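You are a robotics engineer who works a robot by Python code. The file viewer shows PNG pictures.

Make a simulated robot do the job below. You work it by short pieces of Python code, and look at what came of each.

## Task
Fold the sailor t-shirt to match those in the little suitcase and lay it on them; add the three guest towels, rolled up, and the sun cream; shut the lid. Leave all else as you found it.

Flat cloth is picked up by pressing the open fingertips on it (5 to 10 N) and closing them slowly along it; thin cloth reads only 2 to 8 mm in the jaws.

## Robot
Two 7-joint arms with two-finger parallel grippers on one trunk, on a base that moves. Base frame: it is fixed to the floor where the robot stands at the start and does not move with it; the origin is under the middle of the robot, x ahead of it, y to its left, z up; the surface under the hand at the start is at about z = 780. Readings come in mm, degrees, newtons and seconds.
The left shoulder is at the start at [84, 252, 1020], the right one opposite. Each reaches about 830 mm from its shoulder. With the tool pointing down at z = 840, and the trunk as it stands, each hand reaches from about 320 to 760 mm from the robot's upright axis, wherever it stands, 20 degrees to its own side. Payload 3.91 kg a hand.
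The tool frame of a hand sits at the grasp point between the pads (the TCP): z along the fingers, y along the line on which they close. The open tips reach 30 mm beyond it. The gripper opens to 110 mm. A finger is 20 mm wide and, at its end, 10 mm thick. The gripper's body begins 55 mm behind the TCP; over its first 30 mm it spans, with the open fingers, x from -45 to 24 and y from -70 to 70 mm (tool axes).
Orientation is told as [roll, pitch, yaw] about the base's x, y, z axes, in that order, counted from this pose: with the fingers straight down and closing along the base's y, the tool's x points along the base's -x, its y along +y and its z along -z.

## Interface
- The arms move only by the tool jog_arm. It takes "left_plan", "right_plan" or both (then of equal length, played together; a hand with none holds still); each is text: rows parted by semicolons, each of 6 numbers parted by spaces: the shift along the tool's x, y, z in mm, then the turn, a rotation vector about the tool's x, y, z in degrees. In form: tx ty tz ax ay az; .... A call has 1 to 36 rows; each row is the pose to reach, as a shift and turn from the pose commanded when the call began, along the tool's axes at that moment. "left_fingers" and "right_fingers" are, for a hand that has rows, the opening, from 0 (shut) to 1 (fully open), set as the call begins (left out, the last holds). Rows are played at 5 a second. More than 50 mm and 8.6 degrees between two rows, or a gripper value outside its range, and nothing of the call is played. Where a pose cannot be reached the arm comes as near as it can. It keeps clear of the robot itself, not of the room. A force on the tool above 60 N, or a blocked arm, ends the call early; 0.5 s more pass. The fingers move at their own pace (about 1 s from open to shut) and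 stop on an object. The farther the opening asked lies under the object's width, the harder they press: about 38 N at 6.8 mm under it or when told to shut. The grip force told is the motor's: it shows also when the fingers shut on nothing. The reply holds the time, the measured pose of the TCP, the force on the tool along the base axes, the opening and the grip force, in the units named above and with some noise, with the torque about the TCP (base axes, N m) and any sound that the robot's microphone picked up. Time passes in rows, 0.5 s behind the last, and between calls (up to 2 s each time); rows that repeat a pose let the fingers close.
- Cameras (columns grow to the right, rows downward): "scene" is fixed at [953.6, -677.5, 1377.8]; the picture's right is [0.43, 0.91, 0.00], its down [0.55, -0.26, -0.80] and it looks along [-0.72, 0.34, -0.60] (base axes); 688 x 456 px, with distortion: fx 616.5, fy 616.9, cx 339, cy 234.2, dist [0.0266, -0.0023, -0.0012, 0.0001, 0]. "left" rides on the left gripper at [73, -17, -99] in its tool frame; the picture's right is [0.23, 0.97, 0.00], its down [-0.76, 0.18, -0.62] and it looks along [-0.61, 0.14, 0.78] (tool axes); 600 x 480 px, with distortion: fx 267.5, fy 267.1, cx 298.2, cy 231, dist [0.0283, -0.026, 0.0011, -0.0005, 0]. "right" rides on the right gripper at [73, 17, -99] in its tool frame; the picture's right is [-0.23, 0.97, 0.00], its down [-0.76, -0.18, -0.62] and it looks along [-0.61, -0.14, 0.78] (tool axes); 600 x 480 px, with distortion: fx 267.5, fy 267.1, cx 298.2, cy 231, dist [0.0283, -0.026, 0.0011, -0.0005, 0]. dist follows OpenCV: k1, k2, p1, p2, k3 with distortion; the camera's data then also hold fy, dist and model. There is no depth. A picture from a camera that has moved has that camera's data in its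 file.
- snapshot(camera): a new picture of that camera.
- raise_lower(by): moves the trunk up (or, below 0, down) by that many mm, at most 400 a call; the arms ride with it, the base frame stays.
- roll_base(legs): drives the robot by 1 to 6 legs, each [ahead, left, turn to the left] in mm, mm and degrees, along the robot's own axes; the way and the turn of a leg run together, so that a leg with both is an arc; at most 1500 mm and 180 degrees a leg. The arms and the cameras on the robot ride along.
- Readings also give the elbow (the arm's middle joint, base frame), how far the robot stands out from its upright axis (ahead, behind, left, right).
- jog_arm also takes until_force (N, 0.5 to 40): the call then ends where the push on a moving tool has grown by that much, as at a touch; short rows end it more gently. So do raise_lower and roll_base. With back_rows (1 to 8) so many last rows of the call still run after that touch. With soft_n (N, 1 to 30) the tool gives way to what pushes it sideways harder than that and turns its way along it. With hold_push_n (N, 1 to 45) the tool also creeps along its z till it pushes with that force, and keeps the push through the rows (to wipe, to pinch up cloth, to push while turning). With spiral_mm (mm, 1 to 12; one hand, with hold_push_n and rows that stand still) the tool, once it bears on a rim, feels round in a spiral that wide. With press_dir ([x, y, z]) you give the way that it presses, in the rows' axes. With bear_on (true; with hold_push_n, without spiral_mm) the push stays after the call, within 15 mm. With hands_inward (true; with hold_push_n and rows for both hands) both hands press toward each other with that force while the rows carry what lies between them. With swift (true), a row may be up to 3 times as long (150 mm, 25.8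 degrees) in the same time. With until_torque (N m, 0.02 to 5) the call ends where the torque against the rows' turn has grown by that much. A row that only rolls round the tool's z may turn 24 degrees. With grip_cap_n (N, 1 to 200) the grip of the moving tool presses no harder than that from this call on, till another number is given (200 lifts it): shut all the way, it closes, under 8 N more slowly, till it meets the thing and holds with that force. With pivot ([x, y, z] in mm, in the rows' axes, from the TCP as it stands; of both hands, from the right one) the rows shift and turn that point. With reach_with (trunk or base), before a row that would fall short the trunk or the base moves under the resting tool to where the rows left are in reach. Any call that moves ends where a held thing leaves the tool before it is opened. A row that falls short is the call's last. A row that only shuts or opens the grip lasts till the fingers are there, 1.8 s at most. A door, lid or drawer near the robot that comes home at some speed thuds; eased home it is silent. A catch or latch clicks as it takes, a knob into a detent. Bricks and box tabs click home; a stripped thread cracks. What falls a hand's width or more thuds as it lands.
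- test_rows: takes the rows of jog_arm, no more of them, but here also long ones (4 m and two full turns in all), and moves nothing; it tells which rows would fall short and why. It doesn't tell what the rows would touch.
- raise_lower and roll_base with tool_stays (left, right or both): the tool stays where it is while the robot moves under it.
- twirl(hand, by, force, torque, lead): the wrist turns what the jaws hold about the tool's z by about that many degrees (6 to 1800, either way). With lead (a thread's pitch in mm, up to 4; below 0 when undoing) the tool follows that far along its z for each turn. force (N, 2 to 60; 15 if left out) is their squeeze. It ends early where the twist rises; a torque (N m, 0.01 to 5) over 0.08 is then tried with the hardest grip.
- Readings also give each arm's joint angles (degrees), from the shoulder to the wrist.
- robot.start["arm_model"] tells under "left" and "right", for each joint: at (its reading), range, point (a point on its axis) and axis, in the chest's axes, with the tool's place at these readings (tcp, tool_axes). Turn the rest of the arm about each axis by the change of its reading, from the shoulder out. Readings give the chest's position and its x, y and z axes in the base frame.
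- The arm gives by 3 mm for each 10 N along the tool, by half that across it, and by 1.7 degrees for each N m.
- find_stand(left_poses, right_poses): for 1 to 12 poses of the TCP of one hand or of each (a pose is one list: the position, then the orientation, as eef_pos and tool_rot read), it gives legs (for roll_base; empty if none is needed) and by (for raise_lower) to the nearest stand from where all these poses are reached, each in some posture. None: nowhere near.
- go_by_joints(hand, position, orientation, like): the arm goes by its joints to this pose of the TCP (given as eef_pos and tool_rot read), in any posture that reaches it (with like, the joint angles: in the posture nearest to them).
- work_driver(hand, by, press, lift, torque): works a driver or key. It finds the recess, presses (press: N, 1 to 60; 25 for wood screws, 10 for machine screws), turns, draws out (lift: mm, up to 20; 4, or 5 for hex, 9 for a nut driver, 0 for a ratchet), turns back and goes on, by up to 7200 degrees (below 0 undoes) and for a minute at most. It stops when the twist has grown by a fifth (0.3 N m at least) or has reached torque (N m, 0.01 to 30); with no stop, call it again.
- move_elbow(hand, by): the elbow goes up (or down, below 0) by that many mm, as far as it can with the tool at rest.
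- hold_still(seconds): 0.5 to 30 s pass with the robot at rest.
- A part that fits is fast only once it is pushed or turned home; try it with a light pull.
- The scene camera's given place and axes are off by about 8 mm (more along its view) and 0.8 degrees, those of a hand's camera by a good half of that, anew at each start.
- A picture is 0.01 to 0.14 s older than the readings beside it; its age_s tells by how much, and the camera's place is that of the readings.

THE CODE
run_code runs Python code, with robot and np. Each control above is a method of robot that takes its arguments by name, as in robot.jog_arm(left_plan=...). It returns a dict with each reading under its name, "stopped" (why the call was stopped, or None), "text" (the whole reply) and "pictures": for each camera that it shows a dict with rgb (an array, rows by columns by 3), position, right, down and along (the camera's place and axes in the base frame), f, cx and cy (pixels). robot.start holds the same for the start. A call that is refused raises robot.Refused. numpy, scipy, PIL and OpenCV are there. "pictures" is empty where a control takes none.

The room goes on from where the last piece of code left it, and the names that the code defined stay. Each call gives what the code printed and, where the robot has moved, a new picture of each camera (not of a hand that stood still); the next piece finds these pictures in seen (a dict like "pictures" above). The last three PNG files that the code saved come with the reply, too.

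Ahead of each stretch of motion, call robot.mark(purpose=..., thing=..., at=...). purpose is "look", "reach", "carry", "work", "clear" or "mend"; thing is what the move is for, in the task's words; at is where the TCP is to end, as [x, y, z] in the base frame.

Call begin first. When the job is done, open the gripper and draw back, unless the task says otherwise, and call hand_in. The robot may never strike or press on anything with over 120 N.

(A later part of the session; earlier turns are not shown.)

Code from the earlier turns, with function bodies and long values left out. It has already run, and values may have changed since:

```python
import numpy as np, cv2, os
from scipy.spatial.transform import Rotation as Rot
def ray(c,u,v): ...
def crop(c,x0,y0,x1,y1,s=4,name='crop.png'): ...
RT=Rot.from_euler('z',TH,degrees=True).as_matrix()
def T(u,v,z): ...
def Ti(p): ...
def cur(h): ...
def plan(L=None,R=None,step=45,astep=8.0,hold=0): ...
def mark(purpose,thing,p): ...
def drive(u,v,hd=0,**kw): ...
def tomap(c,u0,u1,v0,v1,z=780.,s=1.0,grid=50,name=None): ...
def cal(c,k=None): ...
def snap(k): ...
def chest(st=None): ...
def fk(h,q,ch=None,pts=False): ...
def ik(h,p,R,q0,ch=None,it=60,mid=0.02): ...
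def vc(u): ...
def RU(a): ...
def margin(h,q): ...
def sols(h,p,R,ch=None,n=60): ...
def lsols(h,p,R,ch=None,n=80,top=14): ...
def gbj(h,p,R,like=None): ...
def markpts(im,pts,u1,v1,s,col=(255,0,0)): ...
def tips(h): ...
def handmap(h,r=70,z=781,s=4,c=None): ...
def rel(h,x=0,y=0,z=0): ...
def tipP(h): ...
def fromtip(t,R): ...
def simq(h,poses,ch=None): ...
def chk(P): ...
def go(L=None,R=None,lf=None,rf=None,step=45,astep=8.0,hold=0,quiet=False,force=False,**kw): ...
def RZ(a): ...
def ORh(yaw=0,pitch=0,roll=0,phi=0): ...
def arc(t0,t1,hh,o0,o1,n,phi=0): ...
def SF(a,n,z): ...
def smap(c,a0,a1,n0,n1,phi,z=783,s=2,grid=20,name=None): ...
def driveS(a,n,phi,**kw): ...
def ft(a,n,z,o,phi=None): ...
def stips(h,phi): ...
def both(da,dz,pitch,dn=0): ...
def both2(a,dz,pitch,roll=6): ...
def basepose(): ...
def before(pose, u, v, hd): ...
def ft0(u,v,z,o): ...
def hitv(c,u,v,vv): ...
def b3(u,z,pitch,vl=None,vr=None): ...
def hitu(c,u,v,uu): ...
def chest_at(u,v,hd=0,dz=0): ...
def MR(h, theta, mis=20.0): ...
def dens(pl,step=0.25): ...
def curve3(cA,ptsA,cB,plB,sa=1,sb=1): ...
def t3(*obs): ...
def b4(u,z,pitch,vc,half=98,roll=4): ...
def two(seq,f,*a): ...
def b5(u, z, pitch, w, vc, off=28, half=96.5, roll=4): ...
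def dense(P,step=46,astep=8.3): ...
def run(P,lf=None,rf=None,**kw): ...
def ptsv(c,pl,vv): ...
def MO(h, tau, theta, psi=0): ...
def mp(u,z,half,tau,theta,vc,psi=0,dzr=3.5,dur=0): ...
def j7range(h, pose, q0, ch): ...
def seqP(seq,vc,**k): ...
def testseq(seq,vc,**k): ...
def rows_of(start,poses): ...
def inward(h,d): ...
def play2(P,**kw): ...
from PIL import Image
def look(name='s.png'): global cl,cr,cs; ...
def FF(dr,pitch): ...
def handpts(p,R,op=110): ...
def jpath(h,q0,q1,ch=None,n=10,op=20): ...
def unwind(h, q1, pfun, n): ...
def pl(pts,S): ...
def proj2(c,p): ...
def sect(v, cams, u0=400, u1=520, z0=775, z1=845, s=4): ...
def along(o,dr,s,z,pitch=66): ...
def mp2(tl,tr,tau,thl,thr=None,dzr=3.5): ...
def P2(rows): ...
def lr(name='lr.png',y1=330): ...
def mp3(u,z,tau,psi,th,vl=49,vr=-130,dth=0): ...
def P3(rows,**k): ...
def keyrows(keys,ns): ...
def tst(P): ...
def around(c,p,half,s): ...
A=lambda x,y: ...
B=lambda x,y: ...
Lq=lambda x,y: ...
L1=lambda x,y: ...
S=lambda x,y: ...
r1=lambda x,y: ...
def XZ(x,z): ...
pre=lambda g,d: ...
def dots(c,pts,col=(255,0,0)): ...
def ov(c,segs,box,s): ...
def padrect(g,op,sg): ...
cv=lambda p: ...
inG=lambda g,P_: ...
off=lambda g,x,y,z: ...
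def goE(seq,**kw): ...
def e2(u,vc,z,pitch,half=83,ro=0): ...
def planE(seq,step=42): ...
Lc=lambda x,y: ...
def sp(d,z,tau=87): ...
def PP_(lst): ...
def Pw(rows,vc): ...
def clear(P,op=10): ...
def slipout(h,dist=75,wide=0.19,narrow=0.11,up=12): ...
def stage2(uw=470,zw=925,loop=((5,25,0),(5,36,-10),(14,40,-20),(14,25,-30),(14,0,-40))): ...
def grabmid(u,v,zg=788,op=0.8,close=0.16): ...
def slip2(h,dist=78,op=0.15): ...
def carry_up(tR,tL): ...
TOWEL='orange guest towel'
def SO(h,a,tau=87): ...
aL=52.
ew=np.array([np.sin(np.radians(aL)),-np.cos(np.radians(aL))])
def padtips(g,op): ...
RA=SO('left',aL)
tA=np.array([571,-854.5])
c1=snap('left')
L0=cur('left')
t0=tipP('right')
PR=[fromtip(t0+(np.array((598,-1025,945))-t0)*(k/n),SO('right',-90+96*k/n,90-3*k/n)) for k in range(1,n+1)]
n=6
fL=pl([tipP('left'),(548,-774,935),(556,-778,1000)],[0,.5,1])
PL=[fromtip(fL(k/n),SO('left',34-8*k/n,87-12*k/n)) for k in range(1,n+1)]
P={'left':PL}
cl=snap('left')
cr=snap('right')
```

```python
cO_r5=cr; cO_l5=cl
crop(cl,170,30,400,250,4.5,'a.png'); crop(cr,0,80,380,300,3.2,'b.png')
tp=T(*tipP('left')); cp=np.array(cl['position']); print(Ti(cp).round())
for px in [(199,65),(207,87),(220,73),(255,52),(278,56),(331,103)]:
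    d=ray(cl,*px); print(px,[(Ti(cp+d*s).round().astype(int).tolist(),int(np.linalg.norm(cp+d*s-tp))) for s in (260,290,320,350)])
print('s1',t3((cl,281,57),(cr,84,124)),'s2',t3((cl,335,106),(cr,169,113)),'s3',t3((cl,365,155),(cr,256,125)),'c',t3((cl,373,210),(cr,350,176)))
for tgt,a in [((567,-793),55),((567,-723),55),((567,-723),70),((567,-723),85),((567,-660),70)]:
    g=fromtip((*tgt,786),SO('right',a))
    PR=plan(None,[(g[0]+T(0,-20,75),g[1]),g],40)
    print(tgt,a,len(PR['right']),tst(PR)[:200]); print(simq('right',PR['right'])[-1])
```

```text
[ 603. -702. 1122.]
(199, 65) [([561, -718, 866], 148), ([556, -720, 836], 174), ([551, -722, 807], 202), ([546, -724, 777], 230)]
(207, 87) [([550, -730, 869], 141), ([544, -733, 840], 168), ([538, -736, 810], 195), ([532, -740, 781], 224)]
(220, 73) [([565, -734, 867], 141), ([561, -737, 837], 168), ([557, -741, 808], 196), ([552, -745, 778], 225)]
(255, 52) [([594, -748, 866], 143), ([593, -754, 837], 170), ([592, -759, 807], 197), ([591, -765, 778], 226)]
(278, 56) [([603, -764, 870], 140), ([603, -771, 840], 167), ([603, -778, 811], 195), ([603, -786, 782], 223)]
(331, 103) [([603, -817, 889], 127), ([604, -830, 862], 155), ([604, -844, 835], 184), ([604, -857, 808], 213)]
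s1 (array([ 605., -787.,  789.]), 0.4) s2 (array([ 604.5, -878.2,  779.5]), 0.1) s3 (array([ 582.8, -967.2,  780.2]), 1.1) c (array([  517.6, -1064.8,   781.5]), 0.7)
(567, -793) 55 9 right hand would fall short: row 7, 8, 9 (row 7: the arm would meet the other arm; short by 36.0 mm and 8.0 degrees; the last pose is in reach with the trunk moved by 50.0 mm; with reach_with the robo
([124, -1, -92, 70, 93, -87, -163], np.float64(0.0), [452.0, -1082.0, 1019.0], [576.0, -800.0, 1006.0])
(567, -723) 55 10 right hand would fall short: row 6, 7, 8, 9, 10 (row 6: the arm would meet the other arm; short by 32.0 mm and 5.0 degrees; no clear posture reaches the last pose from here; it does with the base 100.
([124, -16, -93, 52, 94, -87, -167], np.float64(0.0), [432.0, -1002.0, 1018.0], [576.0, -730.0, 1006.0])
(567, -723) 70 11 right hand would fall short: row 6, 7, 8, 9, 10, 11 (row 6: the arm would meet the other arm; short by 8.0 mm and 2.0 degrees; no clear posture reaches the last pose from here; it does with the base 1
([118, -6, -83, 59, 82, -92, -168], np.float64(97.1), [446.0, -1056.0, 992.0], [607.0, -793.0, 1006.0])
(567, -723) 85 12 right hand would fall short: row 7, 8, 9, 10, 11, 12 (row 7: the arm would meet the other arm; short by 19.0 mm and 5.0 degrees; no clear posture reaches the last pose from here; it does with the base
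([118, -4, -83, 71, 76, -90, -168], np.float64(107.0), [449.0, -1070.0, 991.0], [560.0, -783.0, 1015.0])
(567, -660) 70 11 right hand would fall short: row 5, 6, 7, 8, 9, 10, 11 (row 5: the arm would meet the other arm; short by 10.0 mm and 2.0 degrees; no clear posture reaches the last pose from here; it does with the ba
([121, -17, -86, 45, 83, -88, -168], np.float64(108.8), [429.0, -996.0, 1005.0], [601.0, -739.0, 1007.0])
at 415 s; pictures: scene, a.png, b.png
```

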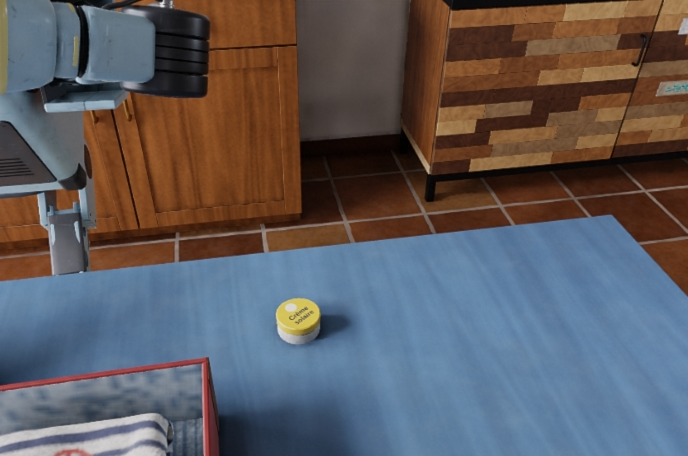

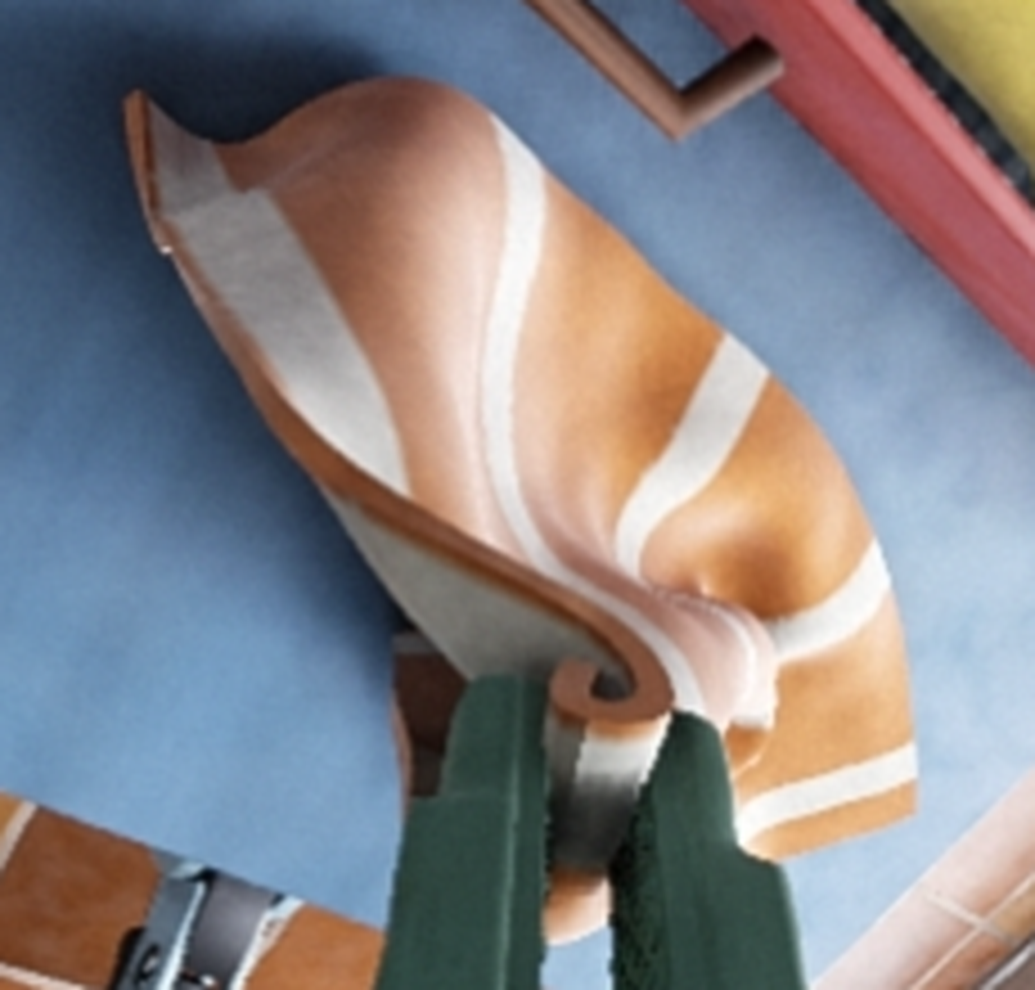

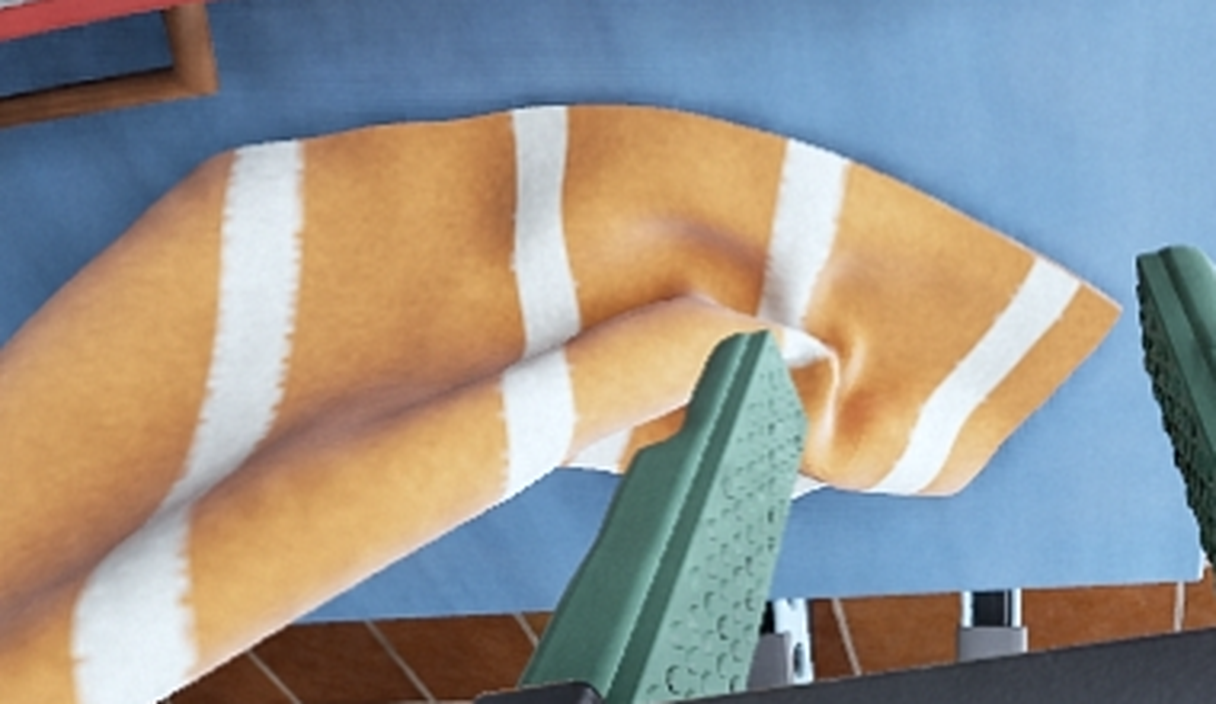

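```python
n=12
fL=pl([tipP('left'),(505,-748,968),(448,-702,915),(415,-650,845),(418,-600,797)],[0,.24,.5,.77,1])
PL=[fromtip(fL(k/n),SO('left',26+26*min(1,1.3*k/n),75+13*k/n)) for k in range(1,n+1)]
t0=tipP('right'); tR=np.array((575,-835,925))
PR=[fromtip(t0+(tR-t0)*(k/n)**1.3,SO('right',6+32*k/n)) for k in range(1,n+1)]
P={'left':PL,'right':PR}; print(tst(P)); clear(P,60); print(simq('left',PL)[-1],simq('right',PR)[-1])
mark('work',TOWEL,PL[-1][0])
r=play2(P,lf=0,rf=0.53)
cl=snap('left'); cr=snap('right')
Image.fromarray(np.hstack([cl['rgb'][20:320,190:590],cr['rgb'][0:300,20:420]])).resize((1600,600),Image.LANCZOS).save('a.png')
tomap(cr,380,680,-900,-560,z=785.,s=3,grid=20,name='m.png')
```

```text
every row is in reach
left low [980, 969, 958, 942, 925, 909, 888, 867, 847, 829, 812, 796] over case ['-', '-', '-', '-', '-', '-', '-', '-', '-', '-', '-', '-']
right low [942, 941, 940, 938, 936, 935, 933, 931, 929, 927, 925, 923] over case [1025, 1024, 1022, 1021, 1019, 1018, 1016, 1014, 1012, 1010, 1008, 1006]
([128, 68, -96, 137, 89, -86, -59], np.float64(0.0), [273.0, -320.0, 1030.0], [412.0, -595.0, 1017.0]) ([136, 4, -86, 72, 102, -97, -149], np.float64(0.0), [446.0, -1117.0, 1093.0], [582.0, -844.0, 1145.0])
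  | left joints allow a turn about the tool's z of: [110.0, -230.0]
  | right joints allow a turn about the tool's z of: [340.0, -20.0]
l uvz [ 417.2 -598.9  826.3] zaxis [ 0.03 -0.02 -1.  ] yaxis [ 0.79 -0.62  0.03] F [ 0.1 -0.5  0.7] open 9.9 gf 34.8 q [128, 68, -95, 137, 89, -86, -59] elb [ 273. -319. 1028.]
r uvz [ 575.2 -835.9  955.6] zaxis [-0.03  0.04 -1.  ] yaxis [ 0.61 -0.79 -0.05] F [-0.3 -0.1  0. ] open 57.5 gf 0.1 q [136, 4, -85, 72, 102, -98, -148] elb [  446. -1116.  1092.]
t 418.1 base uv [  36. -867.] hd 0.2 chest [ 103. -868. 1033.] travel [-283.0, 232.0] out [630.0, 320.0, 610.0, 320.0]
at 418 s; pictures: scene, right, left, a.png, m.png
```

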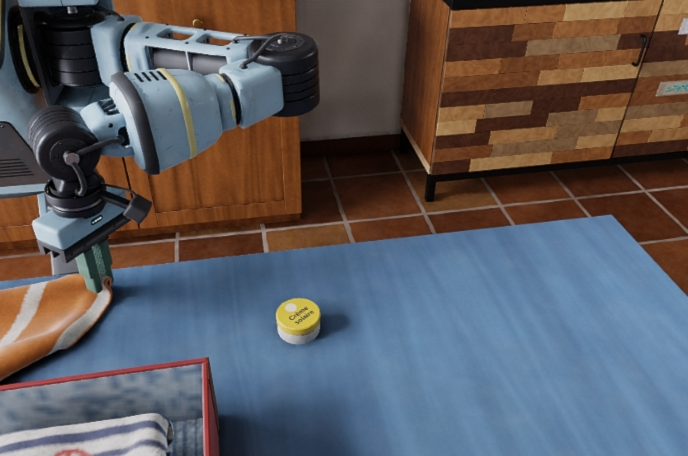

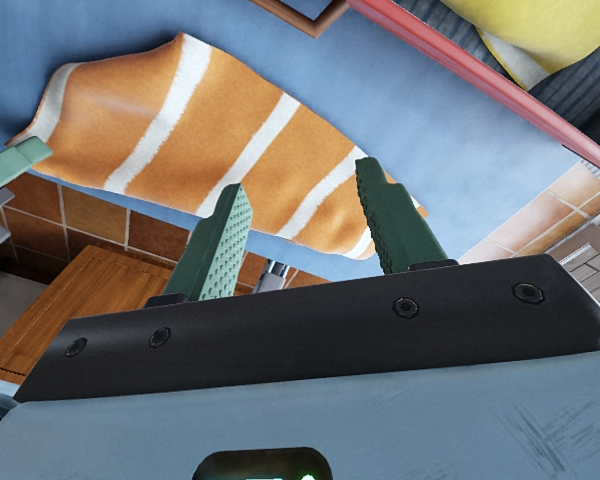

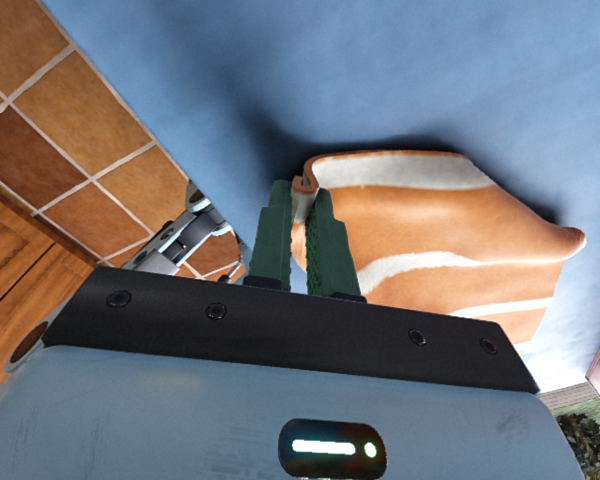

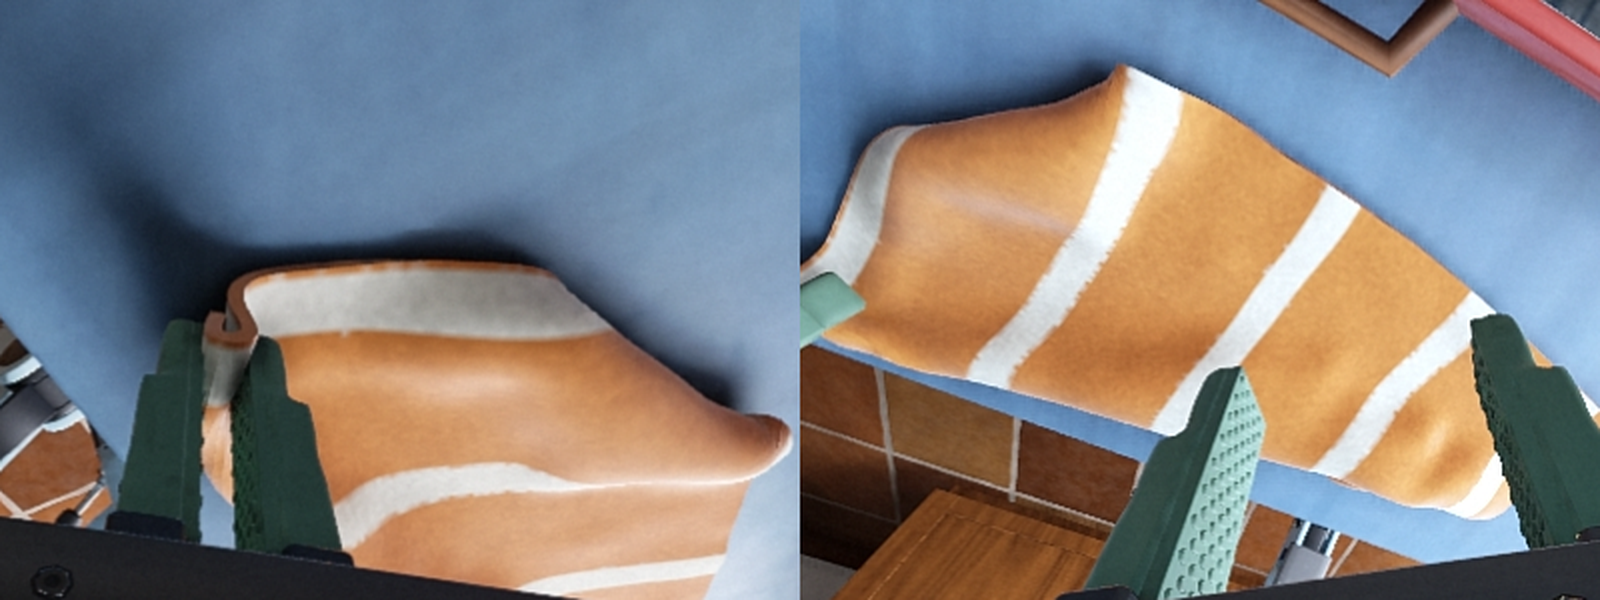

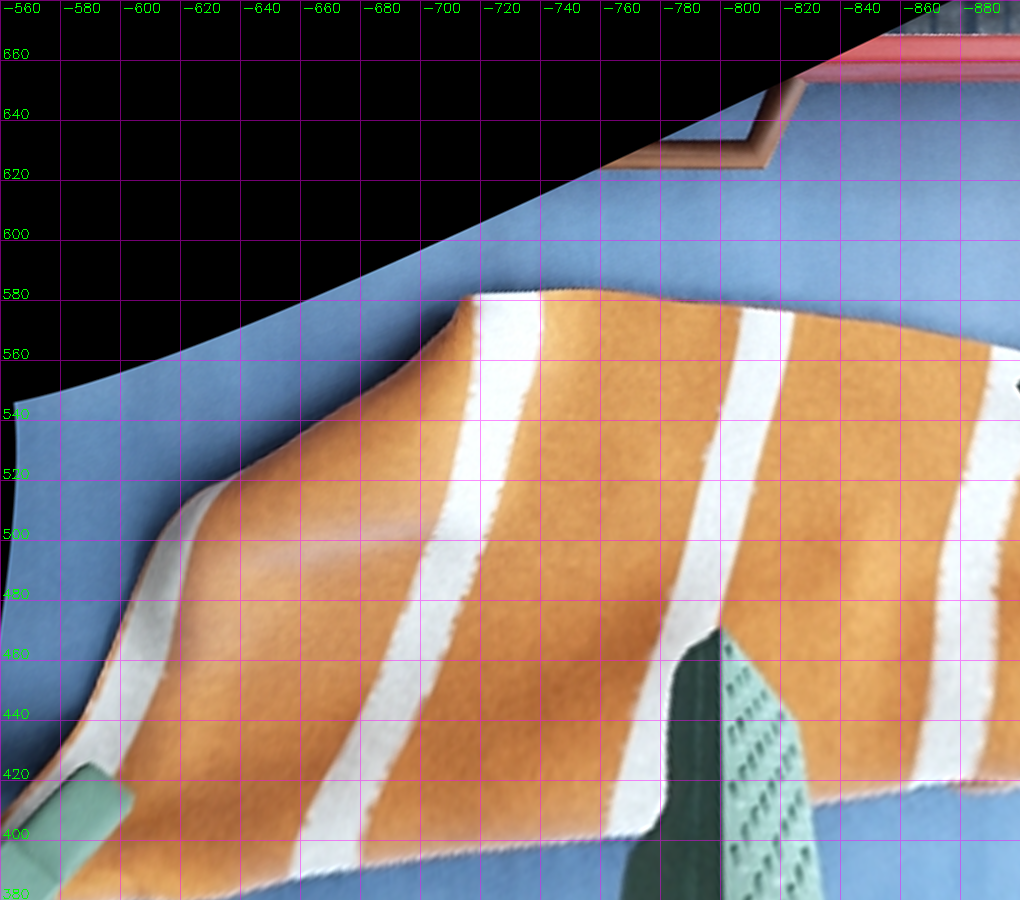

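```python
cO_r6=cr; cO_l6=cl
aR=55.; eR_=np.array([np.sin(np.radians(aR)),-np.cos(np.radians(aR))])
RB=SO('right',aR); tB=np.array([566.5,-746.5])
W=[fromtip((570,-775,870),SO('right',50)),fromtip((*tB,820),RB),fromtip((*tB,800),RB),fromtip((*tB,787),RB)]
P=dense({'right':W},step=40); print(tst(P)); print(simq('right',P['right'])[-1]); print(handpts(*W[-1],58).round().astype(int).tolist())
Image.fromarray(ov(cr,[(x,(255,0,0)) for x in padtips(W[-1],58)],(40,0,340,220),4)).save('a.png')
```

```text
every row is in reach
([124, -10, -93, 59, 94, -87, -165], np.float64(0.2), [442.0, -1031.0, 1018.0], [576.0, -753.0, 1007.0])
[[487, -746, 876], [488, -747, 906], [602, -826, 868], [603, -827, 898], [527, -689, 876], [528, -690, 906], [641, -769, 868], [642, -770, 898], [529, -732, 789], [593, -777, 785], [540, -716, 789], [604, -761, 785], [624, -677, 916], [638, -708, 914], [589, -673, 917]]
at 418 s; pictures: scene, a.png
```

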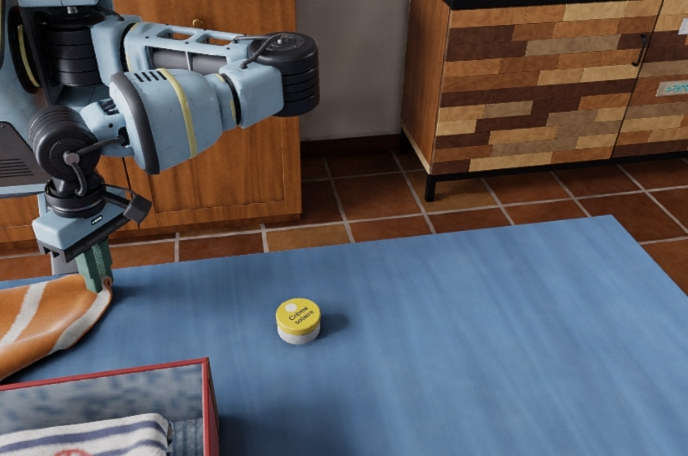

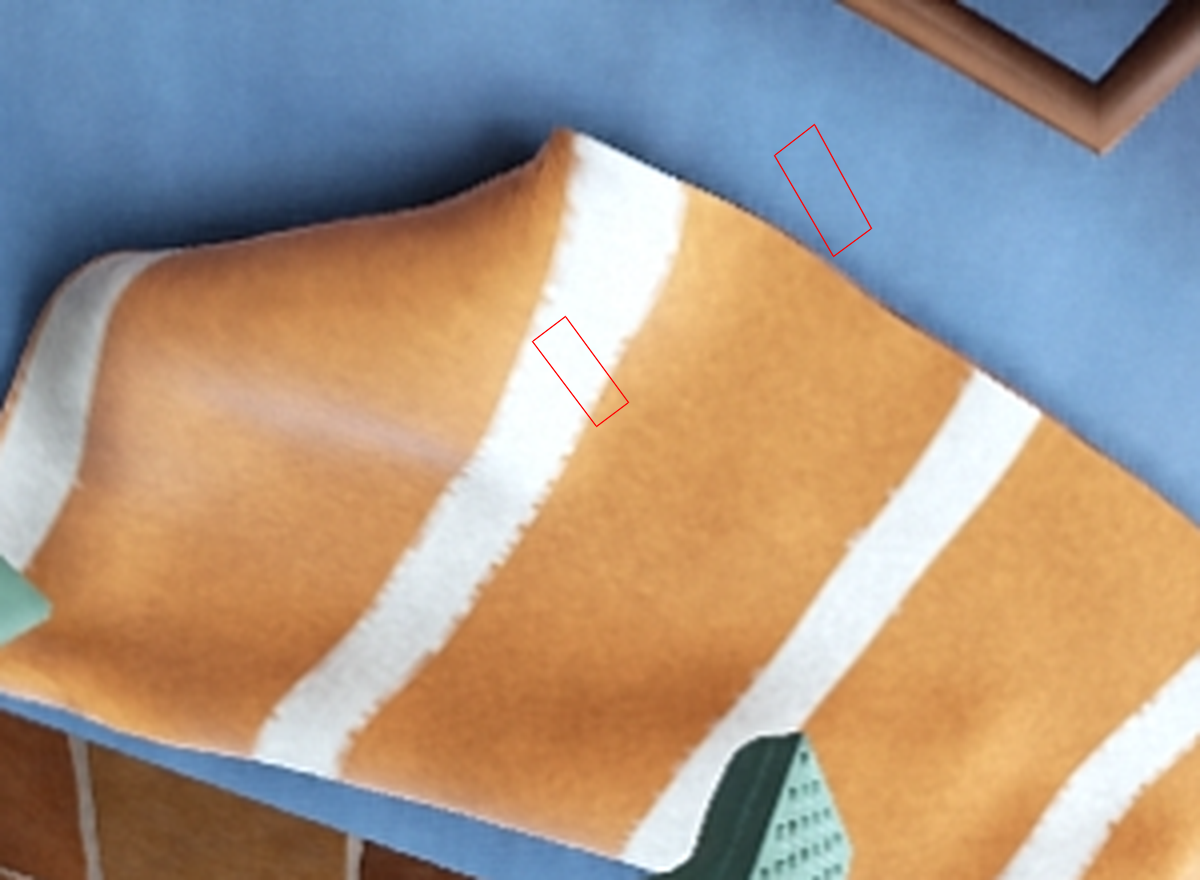

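```python
tB=np.array([566.5,-752])
W=[fromtip((570,-778,870),SO('right',50)),fromtip((*tB,820),RB),fromtip((*tB,800),RB),fromtip((*tB,787),RB)]
mark('reach',TOWEL,W[-1][0])
r=play2(dense({'right':W},step=40),quiet=True)
r=play2({'right':[W[-1]]*3},hold_push_n=7,quiet=True)
print(tipP('right')); c1=snap('right')
R0_=cur('right')
r=play2({'right':[(R0_[0]-T(eR_[0]*d,eR_[1]*d,0),R0_[1]) for d in (3,9,15,21,25,25,25)]},rf=0,hold_push_n=7,grip_cap_n=35)
cl=snap('left'); cr=snap('right'); print(tipP('right'),tipP('left'))
Image.fromarray(np.hstack([c1['rgb'][40:280,120:440],cr['rgb'][40:280,120:440]])).resize((1600,600),Image.LANCZOS).save('a.png')
crop(cl,280,110,600,340,4,'b.png')
```

```text
| right joints allow a turn about the tool's z of: [340.0, 0.0]
  | right joints allow a turn about the tool's z of: [340.0, 0.0]
[ 566.44502389 -752.21711614  783.43882999]
  | right joints allow a turn about the tool's z of: [330.0, -10.0]
l uvz [ 416.6 -599.   826.5] zaxis [ 0.03 -0.02 -1.  ] yaxis [ 0.79 -0.62  0.03] F [-0.1  0.1  0.2] open 9.9 gf 35.1 q [128, 68, -95, 137, 88, -86, -59] elb [ 273. -320. 1029.]
r uvz [ 546.7 -737.6  814.3] zaxis [-0.04  0.04 -1.  ] yaxis [ 0.82 -0.57 -0.05] F [-1.9  1.1  7.9] open 8.2 gf 6.2 q [123, -10, -91, 64, 92, -87, -161] elb [  442. -1032.  1013.]
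t 422.5 base uv [  36. -867.] hd 0.2 chest [ 102. -869. 1033.] travel [-283.0, 232.0] out [590.0, 320.0, 610.0, 320.0]
[ 545.60887816 -736.51987471  784.33956013] [ 417.4426186  -599.6161608   796.51827519]
at 423 s; pictures: scene, right, a.png, b.png
```

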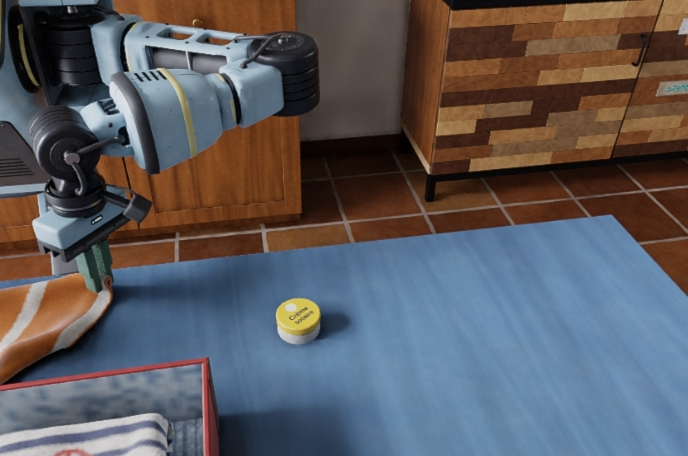

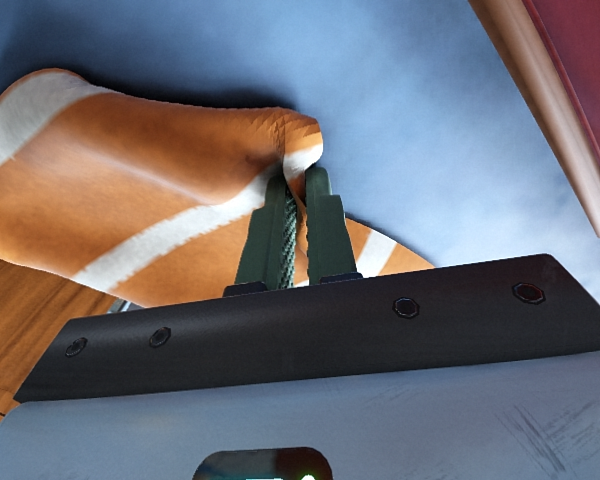

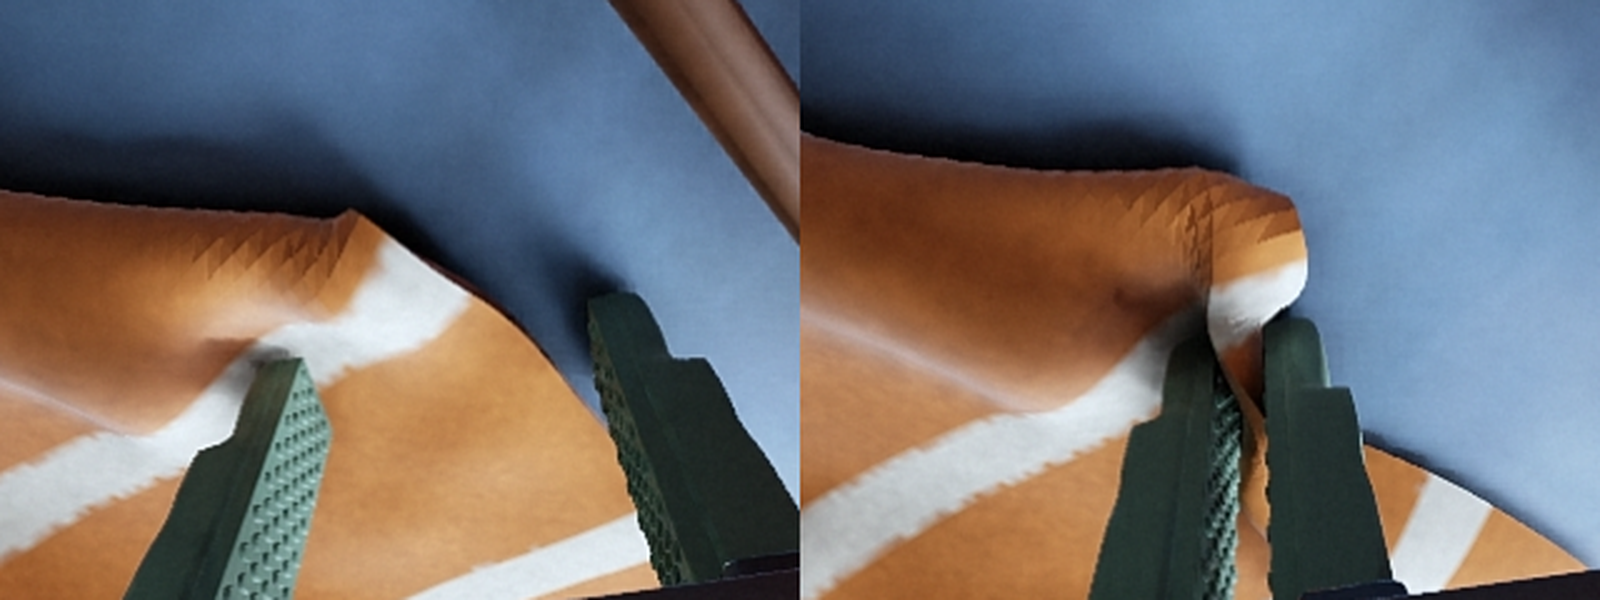

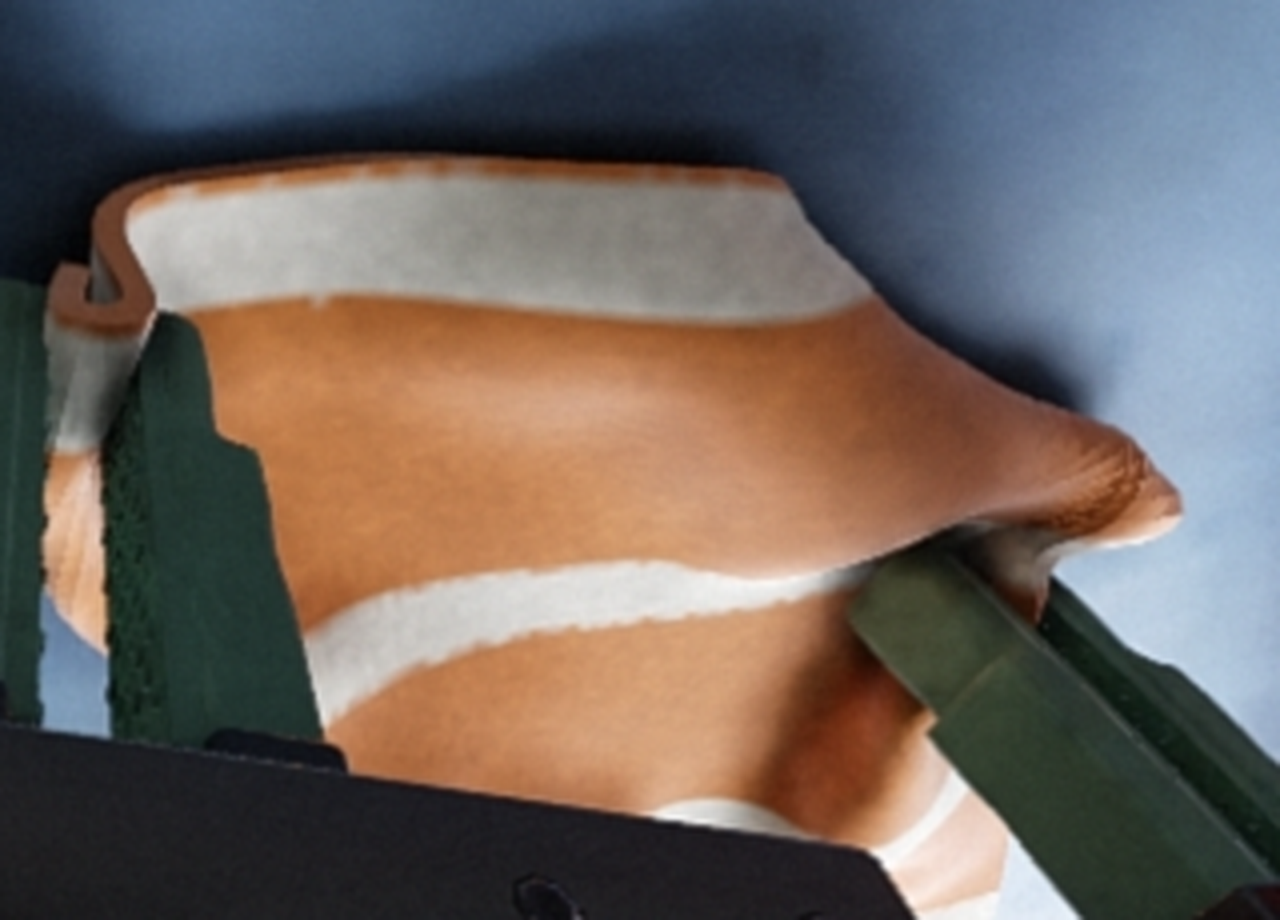

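```python
def RP(phi): return RT@Rot.from_euler('y',-phi,degrees=True).as_matrix()@RT.T
def two(u,v,z,psi,phi,aL_,aR_,tau,D=184,dz=0):
    az=np.radians(-119.4+psi); d=Ti(RP(phi)@T(D*np.cos(az),D*np.sin(az),0))
    return fromtip((u,v,z),RP(phi)@SO('left',aL_,tau)),fromtip((u+d[0],v+d[1],z+d[2]+3.5+dz),RP(phi)@SO('right',aR_,tau))
def planT(seq,step=42):
    L_,R_=zip(*[two(*s) for s in seq]); return plan(list(L_),list(R_),step)
seq=[(419,-601,800,72.4,0,52,55,87,186,-10),(428,-610,850,68,2,50,52,86,185),(470,-680,990,38,12,28,22,82),(560,-778,1185,0,38,0,-14,78)]
P=planT(seq); print(len(P['left']),tst(P)); print(simq('left',P['left'])[-1],simq('right',P['right'])[-1])
print([Ti(p+R[:,2]*30).round().astype(int).tolist() for p,R in P['right']])
```

```text
14 right hand would fall short: row 11, 12, 13, 14 (row 11: the arm would meet the robot's body; short by 25.0 mm and 7.0 degrees; the last pose is in reach with the trunk moved by 100.0 mm; with reach_with the robot looks for a place from which the rows are in reach)
([159, 30, -73, 97, 93, -95, -113], np.float64(0.0), [363.0, -473.0, 1199.0], [428.0, -732.0, 1355.0]) ([157, 32, -70, 118, 92, -95, -81], np.float64(0.0), [364.0, -1273.0, 1190.0], [348.0, -983.0, 1296.0])
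[[546, -737, 794], [545, -746, 826], [543, -755, 858], [534, -776, 886], [525, -797, 914], [515, -819, 942], [506, -840, 971], [497, -862, 999], [496, -874, 1021], [494, -886, 1043], [493, -899, 1065], [492, -912, 1088], [490, -925, 1110], [489, -938, 1133]]
at 423 s; pictures: scene
```

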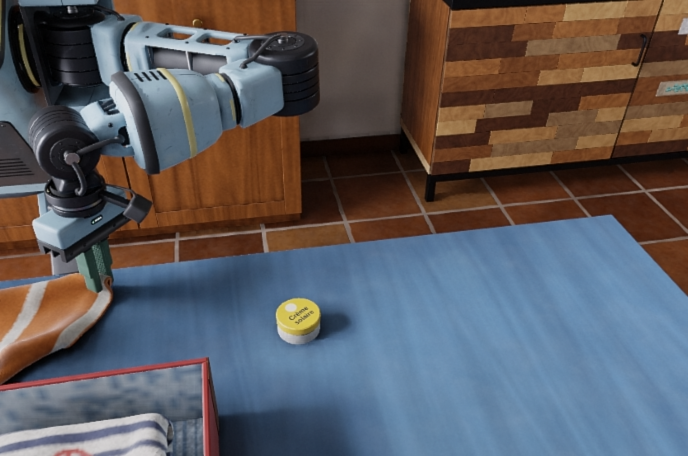

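```python
for end in [(600,-778,1180,0,36,0,-14,74),(610,-778,1180,0,36,0,-14,78),(585,-778,1180,0,34,0,-14,66),(620,-778,1180,0,40,0,-14,74)]:
    seq=[(419,-601,800,72.4,0,52,55,87,186,-10),(428,-610,850,68,2,50,52,86,185),(490,-680,990,38,12,28,22,80),end]
    P=planT(seq); print(end,len(P['left']),tst(P)[:230])
```

```text
(600, -778, 1180, 0, 36, 0, -14, 74) 14 right hand would fall short: row 13, 14 (row 13: the arm would meet the robot's body; short by 25.0 mm and 7.0 degrees; the last pose is in reach with the trunk moved by 50.0 mm; with reach_with the robot looks for a place from wh
(610, -778, 1180, 0, 36, 0, -14, 78) 14 right hand would fall short: row 12, 13, 14 (row 12: the arm would meet the robot's body; short by 6.0 mm and 2.0 degrees; the last pose is in reach with the trunk moved by 50.0 mm; with reach_with the robot looks for a place from
(585, -778, 1180, 0, 34, 0, -14, 66) 14 right hand would fall short: row 14 (row 14: the arm would meet the robot's body; short by 23.0 mm and 7.0 degrees; the last pose is in reach with the trunk moved by 50.0 mm; with reach_with the robot looks for a place from which 
(620, -778, 1180, 0, 40, 0, -14, 74) 14 right hand would fall short: row 14 (row 14: the arm would meet the robot's body; short by 6.0 mm and 2.0 degrees; another posture of the arm reaches the last pose; with reach_with the robot looks for a place from which the rows a
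at 423 s; pictures: scene
```

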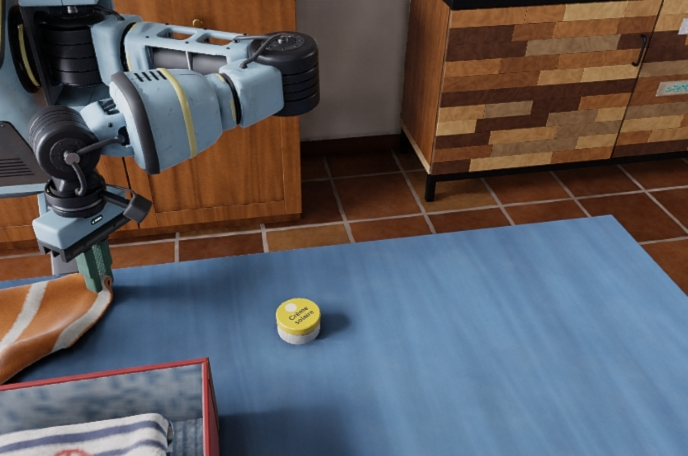

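```python
for end in [(585,-778,1180,0,34,0,-14,56),(600,-778,1180,0,40,0,-14,62),(620,-778,1180,0,50,0,-14,72),(600,-778,1180,0,48,0,-14,66),(580,-778,1180,0,42,0,-14,56)]:
    seq=[(419,-601,800,72.4,0,52,55,87,186,-10),(428,-610,850,68,2,50,52,86,185),(490,-680,990,38,14,28,22,76),end]
    P=planT(seq); print(end,len(P['left']),tst(P)[:130],simq('right',P['right'])[-1])
```

```text
(585, -778, 1180, 0, 34, 0, -14, 56) 14 every row is in reach ([144, 43, -62, 121, 90, -77, -90], np.float64(0.0), [361.0, -1329.0, 1121.0], [383.0, -1058.0, 1267.0])
(600, -778, 1180, 0, 40, 0, -14, 62) 14 every row is in reach ([145, 41, -66, 121, 83, -79, -90], np.float64(0.0), [366.0, -1318.0, 1129.0], [387.0, -1039.0, 1258.0])
(620, -778, 1180, 0, 50, 0, -14, 72) 15 every row is in reach ([147, 37, -73, 122, 71, -83, -86], np.float64(0.0), [377.0, -1297.0, 1140.0], [391.0, -1004.0, 1236.0])
(600, -778, 1180, 0, 48, 0, -14, 66) 15 every row is in reach ([145, 40, -69, 126, 73, -80, -87], np.float64(0.0), [369.0, -1315.0, 1129.0], [376.0, -1025.0, 1235.0])
(580, -778, 1180, 0, 42, 0, -14, 56) 15 every row is in reach ([142, 45, -63, 128, 81, -73, -89], np.float64(0.0), [357.0, -1338.0, 1110.0], [369.0, -1058.0, 1239.0])
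at 423 s; pictures: scene
```

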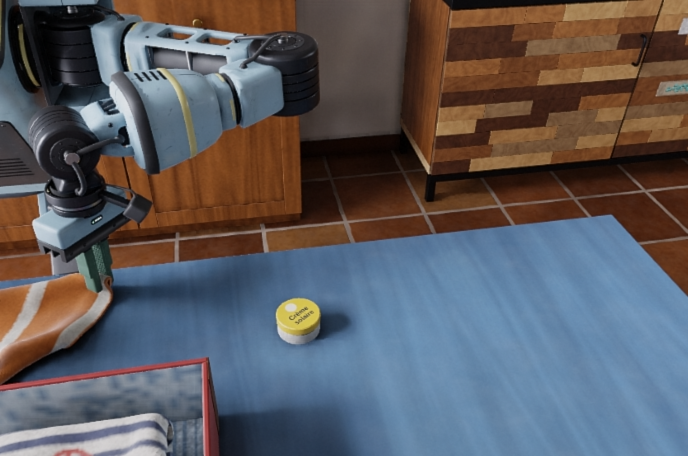

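```python
seq=[(419,-601,800,72.4,0,52,55,87,186,-10),(428,-610,850,68,2,50,52,86,185),(490,-680,990,38,14,28,22,76),(600,-778,1180,0,40,0,-14,62)]
P=planT(seq)
for h in P: P[h]=[cur(h)]+P[h]
mark('carry',TOWEL,P['left'][-1][0])
r=play2(P,lf=0,rf=0,grip_cap_n=35)
cl=snap('left'); cr=snap('right')
Image.fromarray(np.hstack([cl['rgb'][0:300,200:600],cr['rgb'][0:300,0:400]])).resize((1600,600),Image.LANCZOS).save('a.png')
```

```text
| left joints allow a turn about the tool's z of: [40.0, -300.0]
  | right joints allow a turn about the tool's z of: [260.0, -80.0]
l uvz [ 584.4 -763.2 1200.7] zaxis [ 0.57 -0.47 -0.68] yaxis [-0.3  -0.88  0.36] F [1.1 0.9 0.4] open 10.2 gf 34.6 q [151, 36, -70, 96, 95, -79, -124] elb [ 369. -442. 1158.]
r uvz [ 512.1 -950.9 1140.4] zaxis [ 0.65  0.45 -0.61] yaxis [ 0.14 -0.86 -0.5 ] F [ 0.1 -0.2 -0.6] open 4.4 gf 35.7 q [145, 41, -66, 122, 82, -79, -90] elb [  368. -1318.  1127.]
t 426.1 base uv [  36. -867.] hd 0.2 chest [ 103. -868. 1034.] travel [-283.0, 232.0] out [570.0, 320.0, 500.0, 520.0]
at 426 s; pictures: scene, right, left, a.png
```

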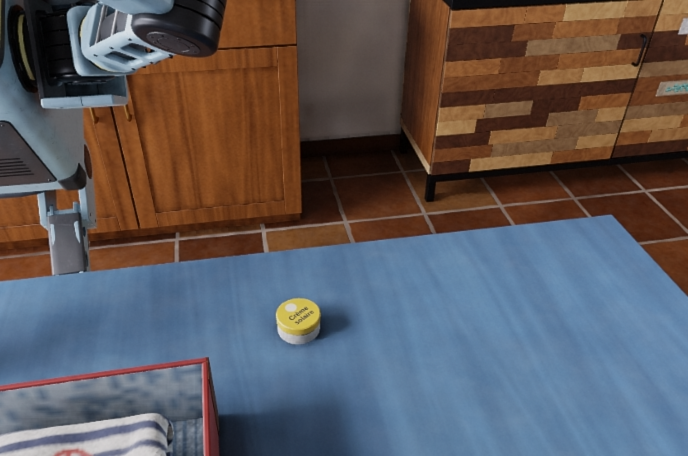

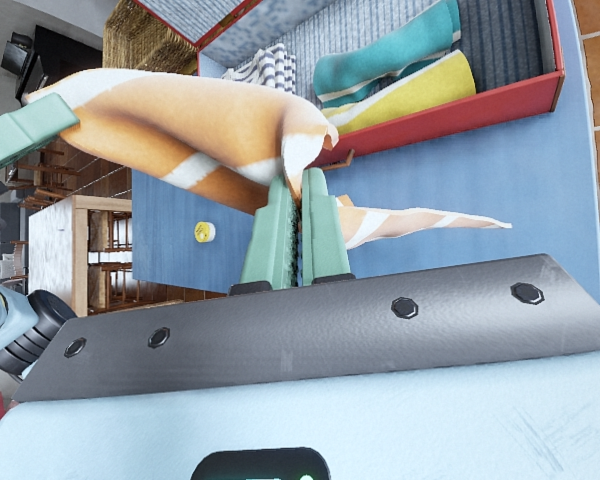

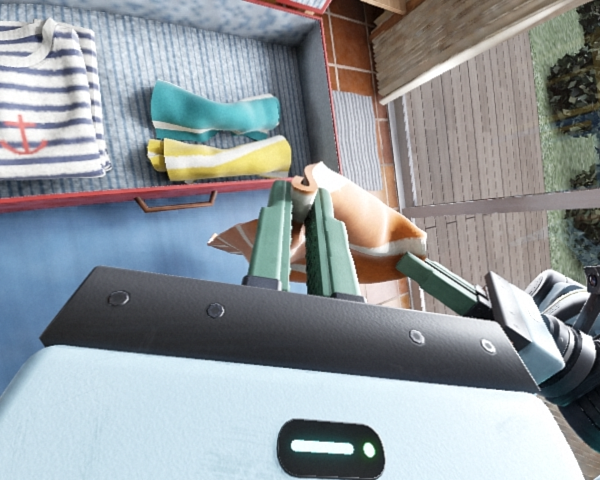

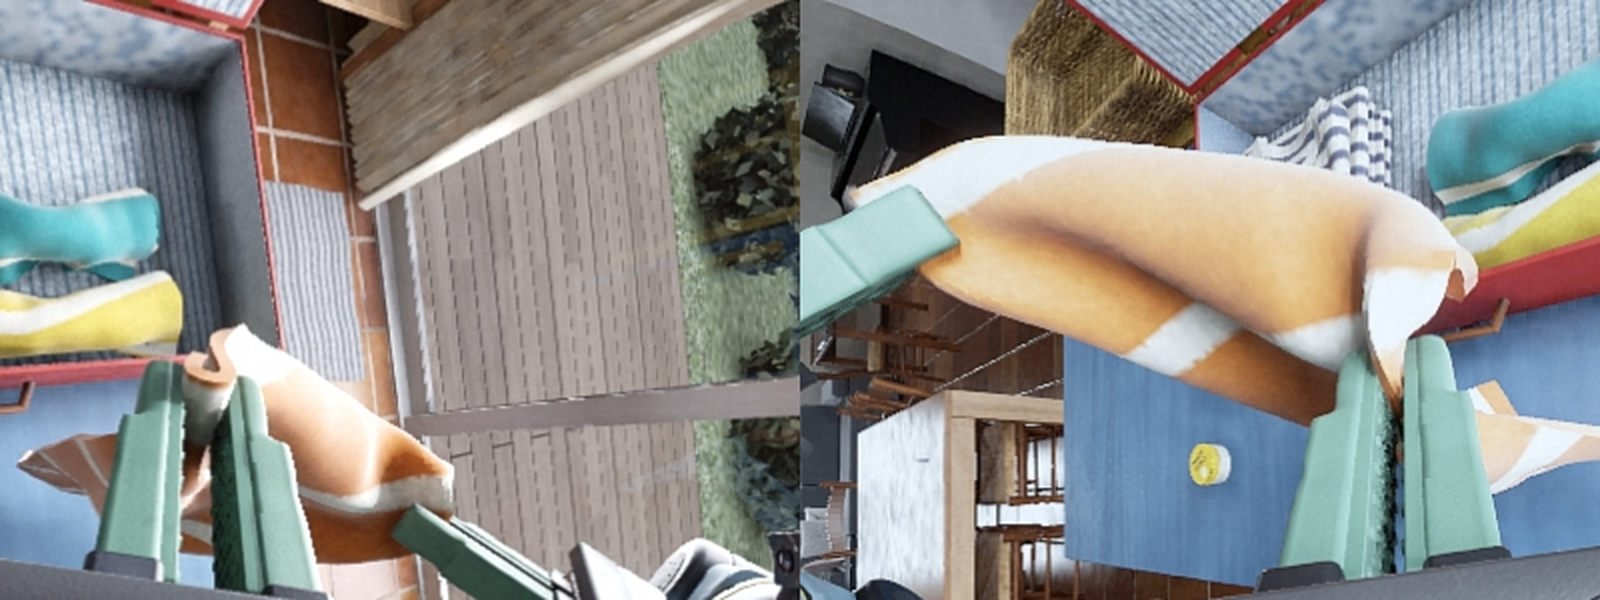

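```python
cO_l7=cl; cO_r7=cr
mark('carry',TOWEL,T(520,-528,810))
drive(-25,-617,0)
cs=snap('scene'); cl=snap('left'); cr=snap('right')
crop(cs,0,0,300,340,3,'s.png')
Image.fromarray(np.hstack([cl['rgb'][0:300,140:540],cr['rgb'][0:300,0:400]])).resize((1600,600),Image.LANCZOS).save('a.png'); print(tipP('left'),tipP('right'))
```

```text
l uvz [ 523.2 -514.3 1200.3] zaxis [ 0.57 -0.47 -0.68] yaxis [-0.3  -0.88  0.36] F [1.1 0.7 0.4] open 10.2 gf 35.8 q [151, 36, -70, 96, 95, -79, -123] elb [ 310. -192. 1158.]
r uvz [ 451.4 -702.3 1140.4] zaxis [ 0.65  0.45 -0.61] yaxis [ 0.14 -0.86 -0.5 ] F [-0.1 -0.  -0.2] open 4.4 gf 35.6 q [145, 41, -66, 122, 83, -79, -90] elb [  307. -1069.  1127.]
t 429.5 base uv [ -24. -618.] hd 0.3 chest [  42. -618. 1034.] travel [-283.0, 231.0] out [570.0, 320.0, 500.0, 520.0]
[ 540.18699427 -528.40383989 1179.9898875 ] [ 470.98102834 -688.69068507 1122.20639472]
at 430 s; pictures: scene, right, left, s.png, a.png
```

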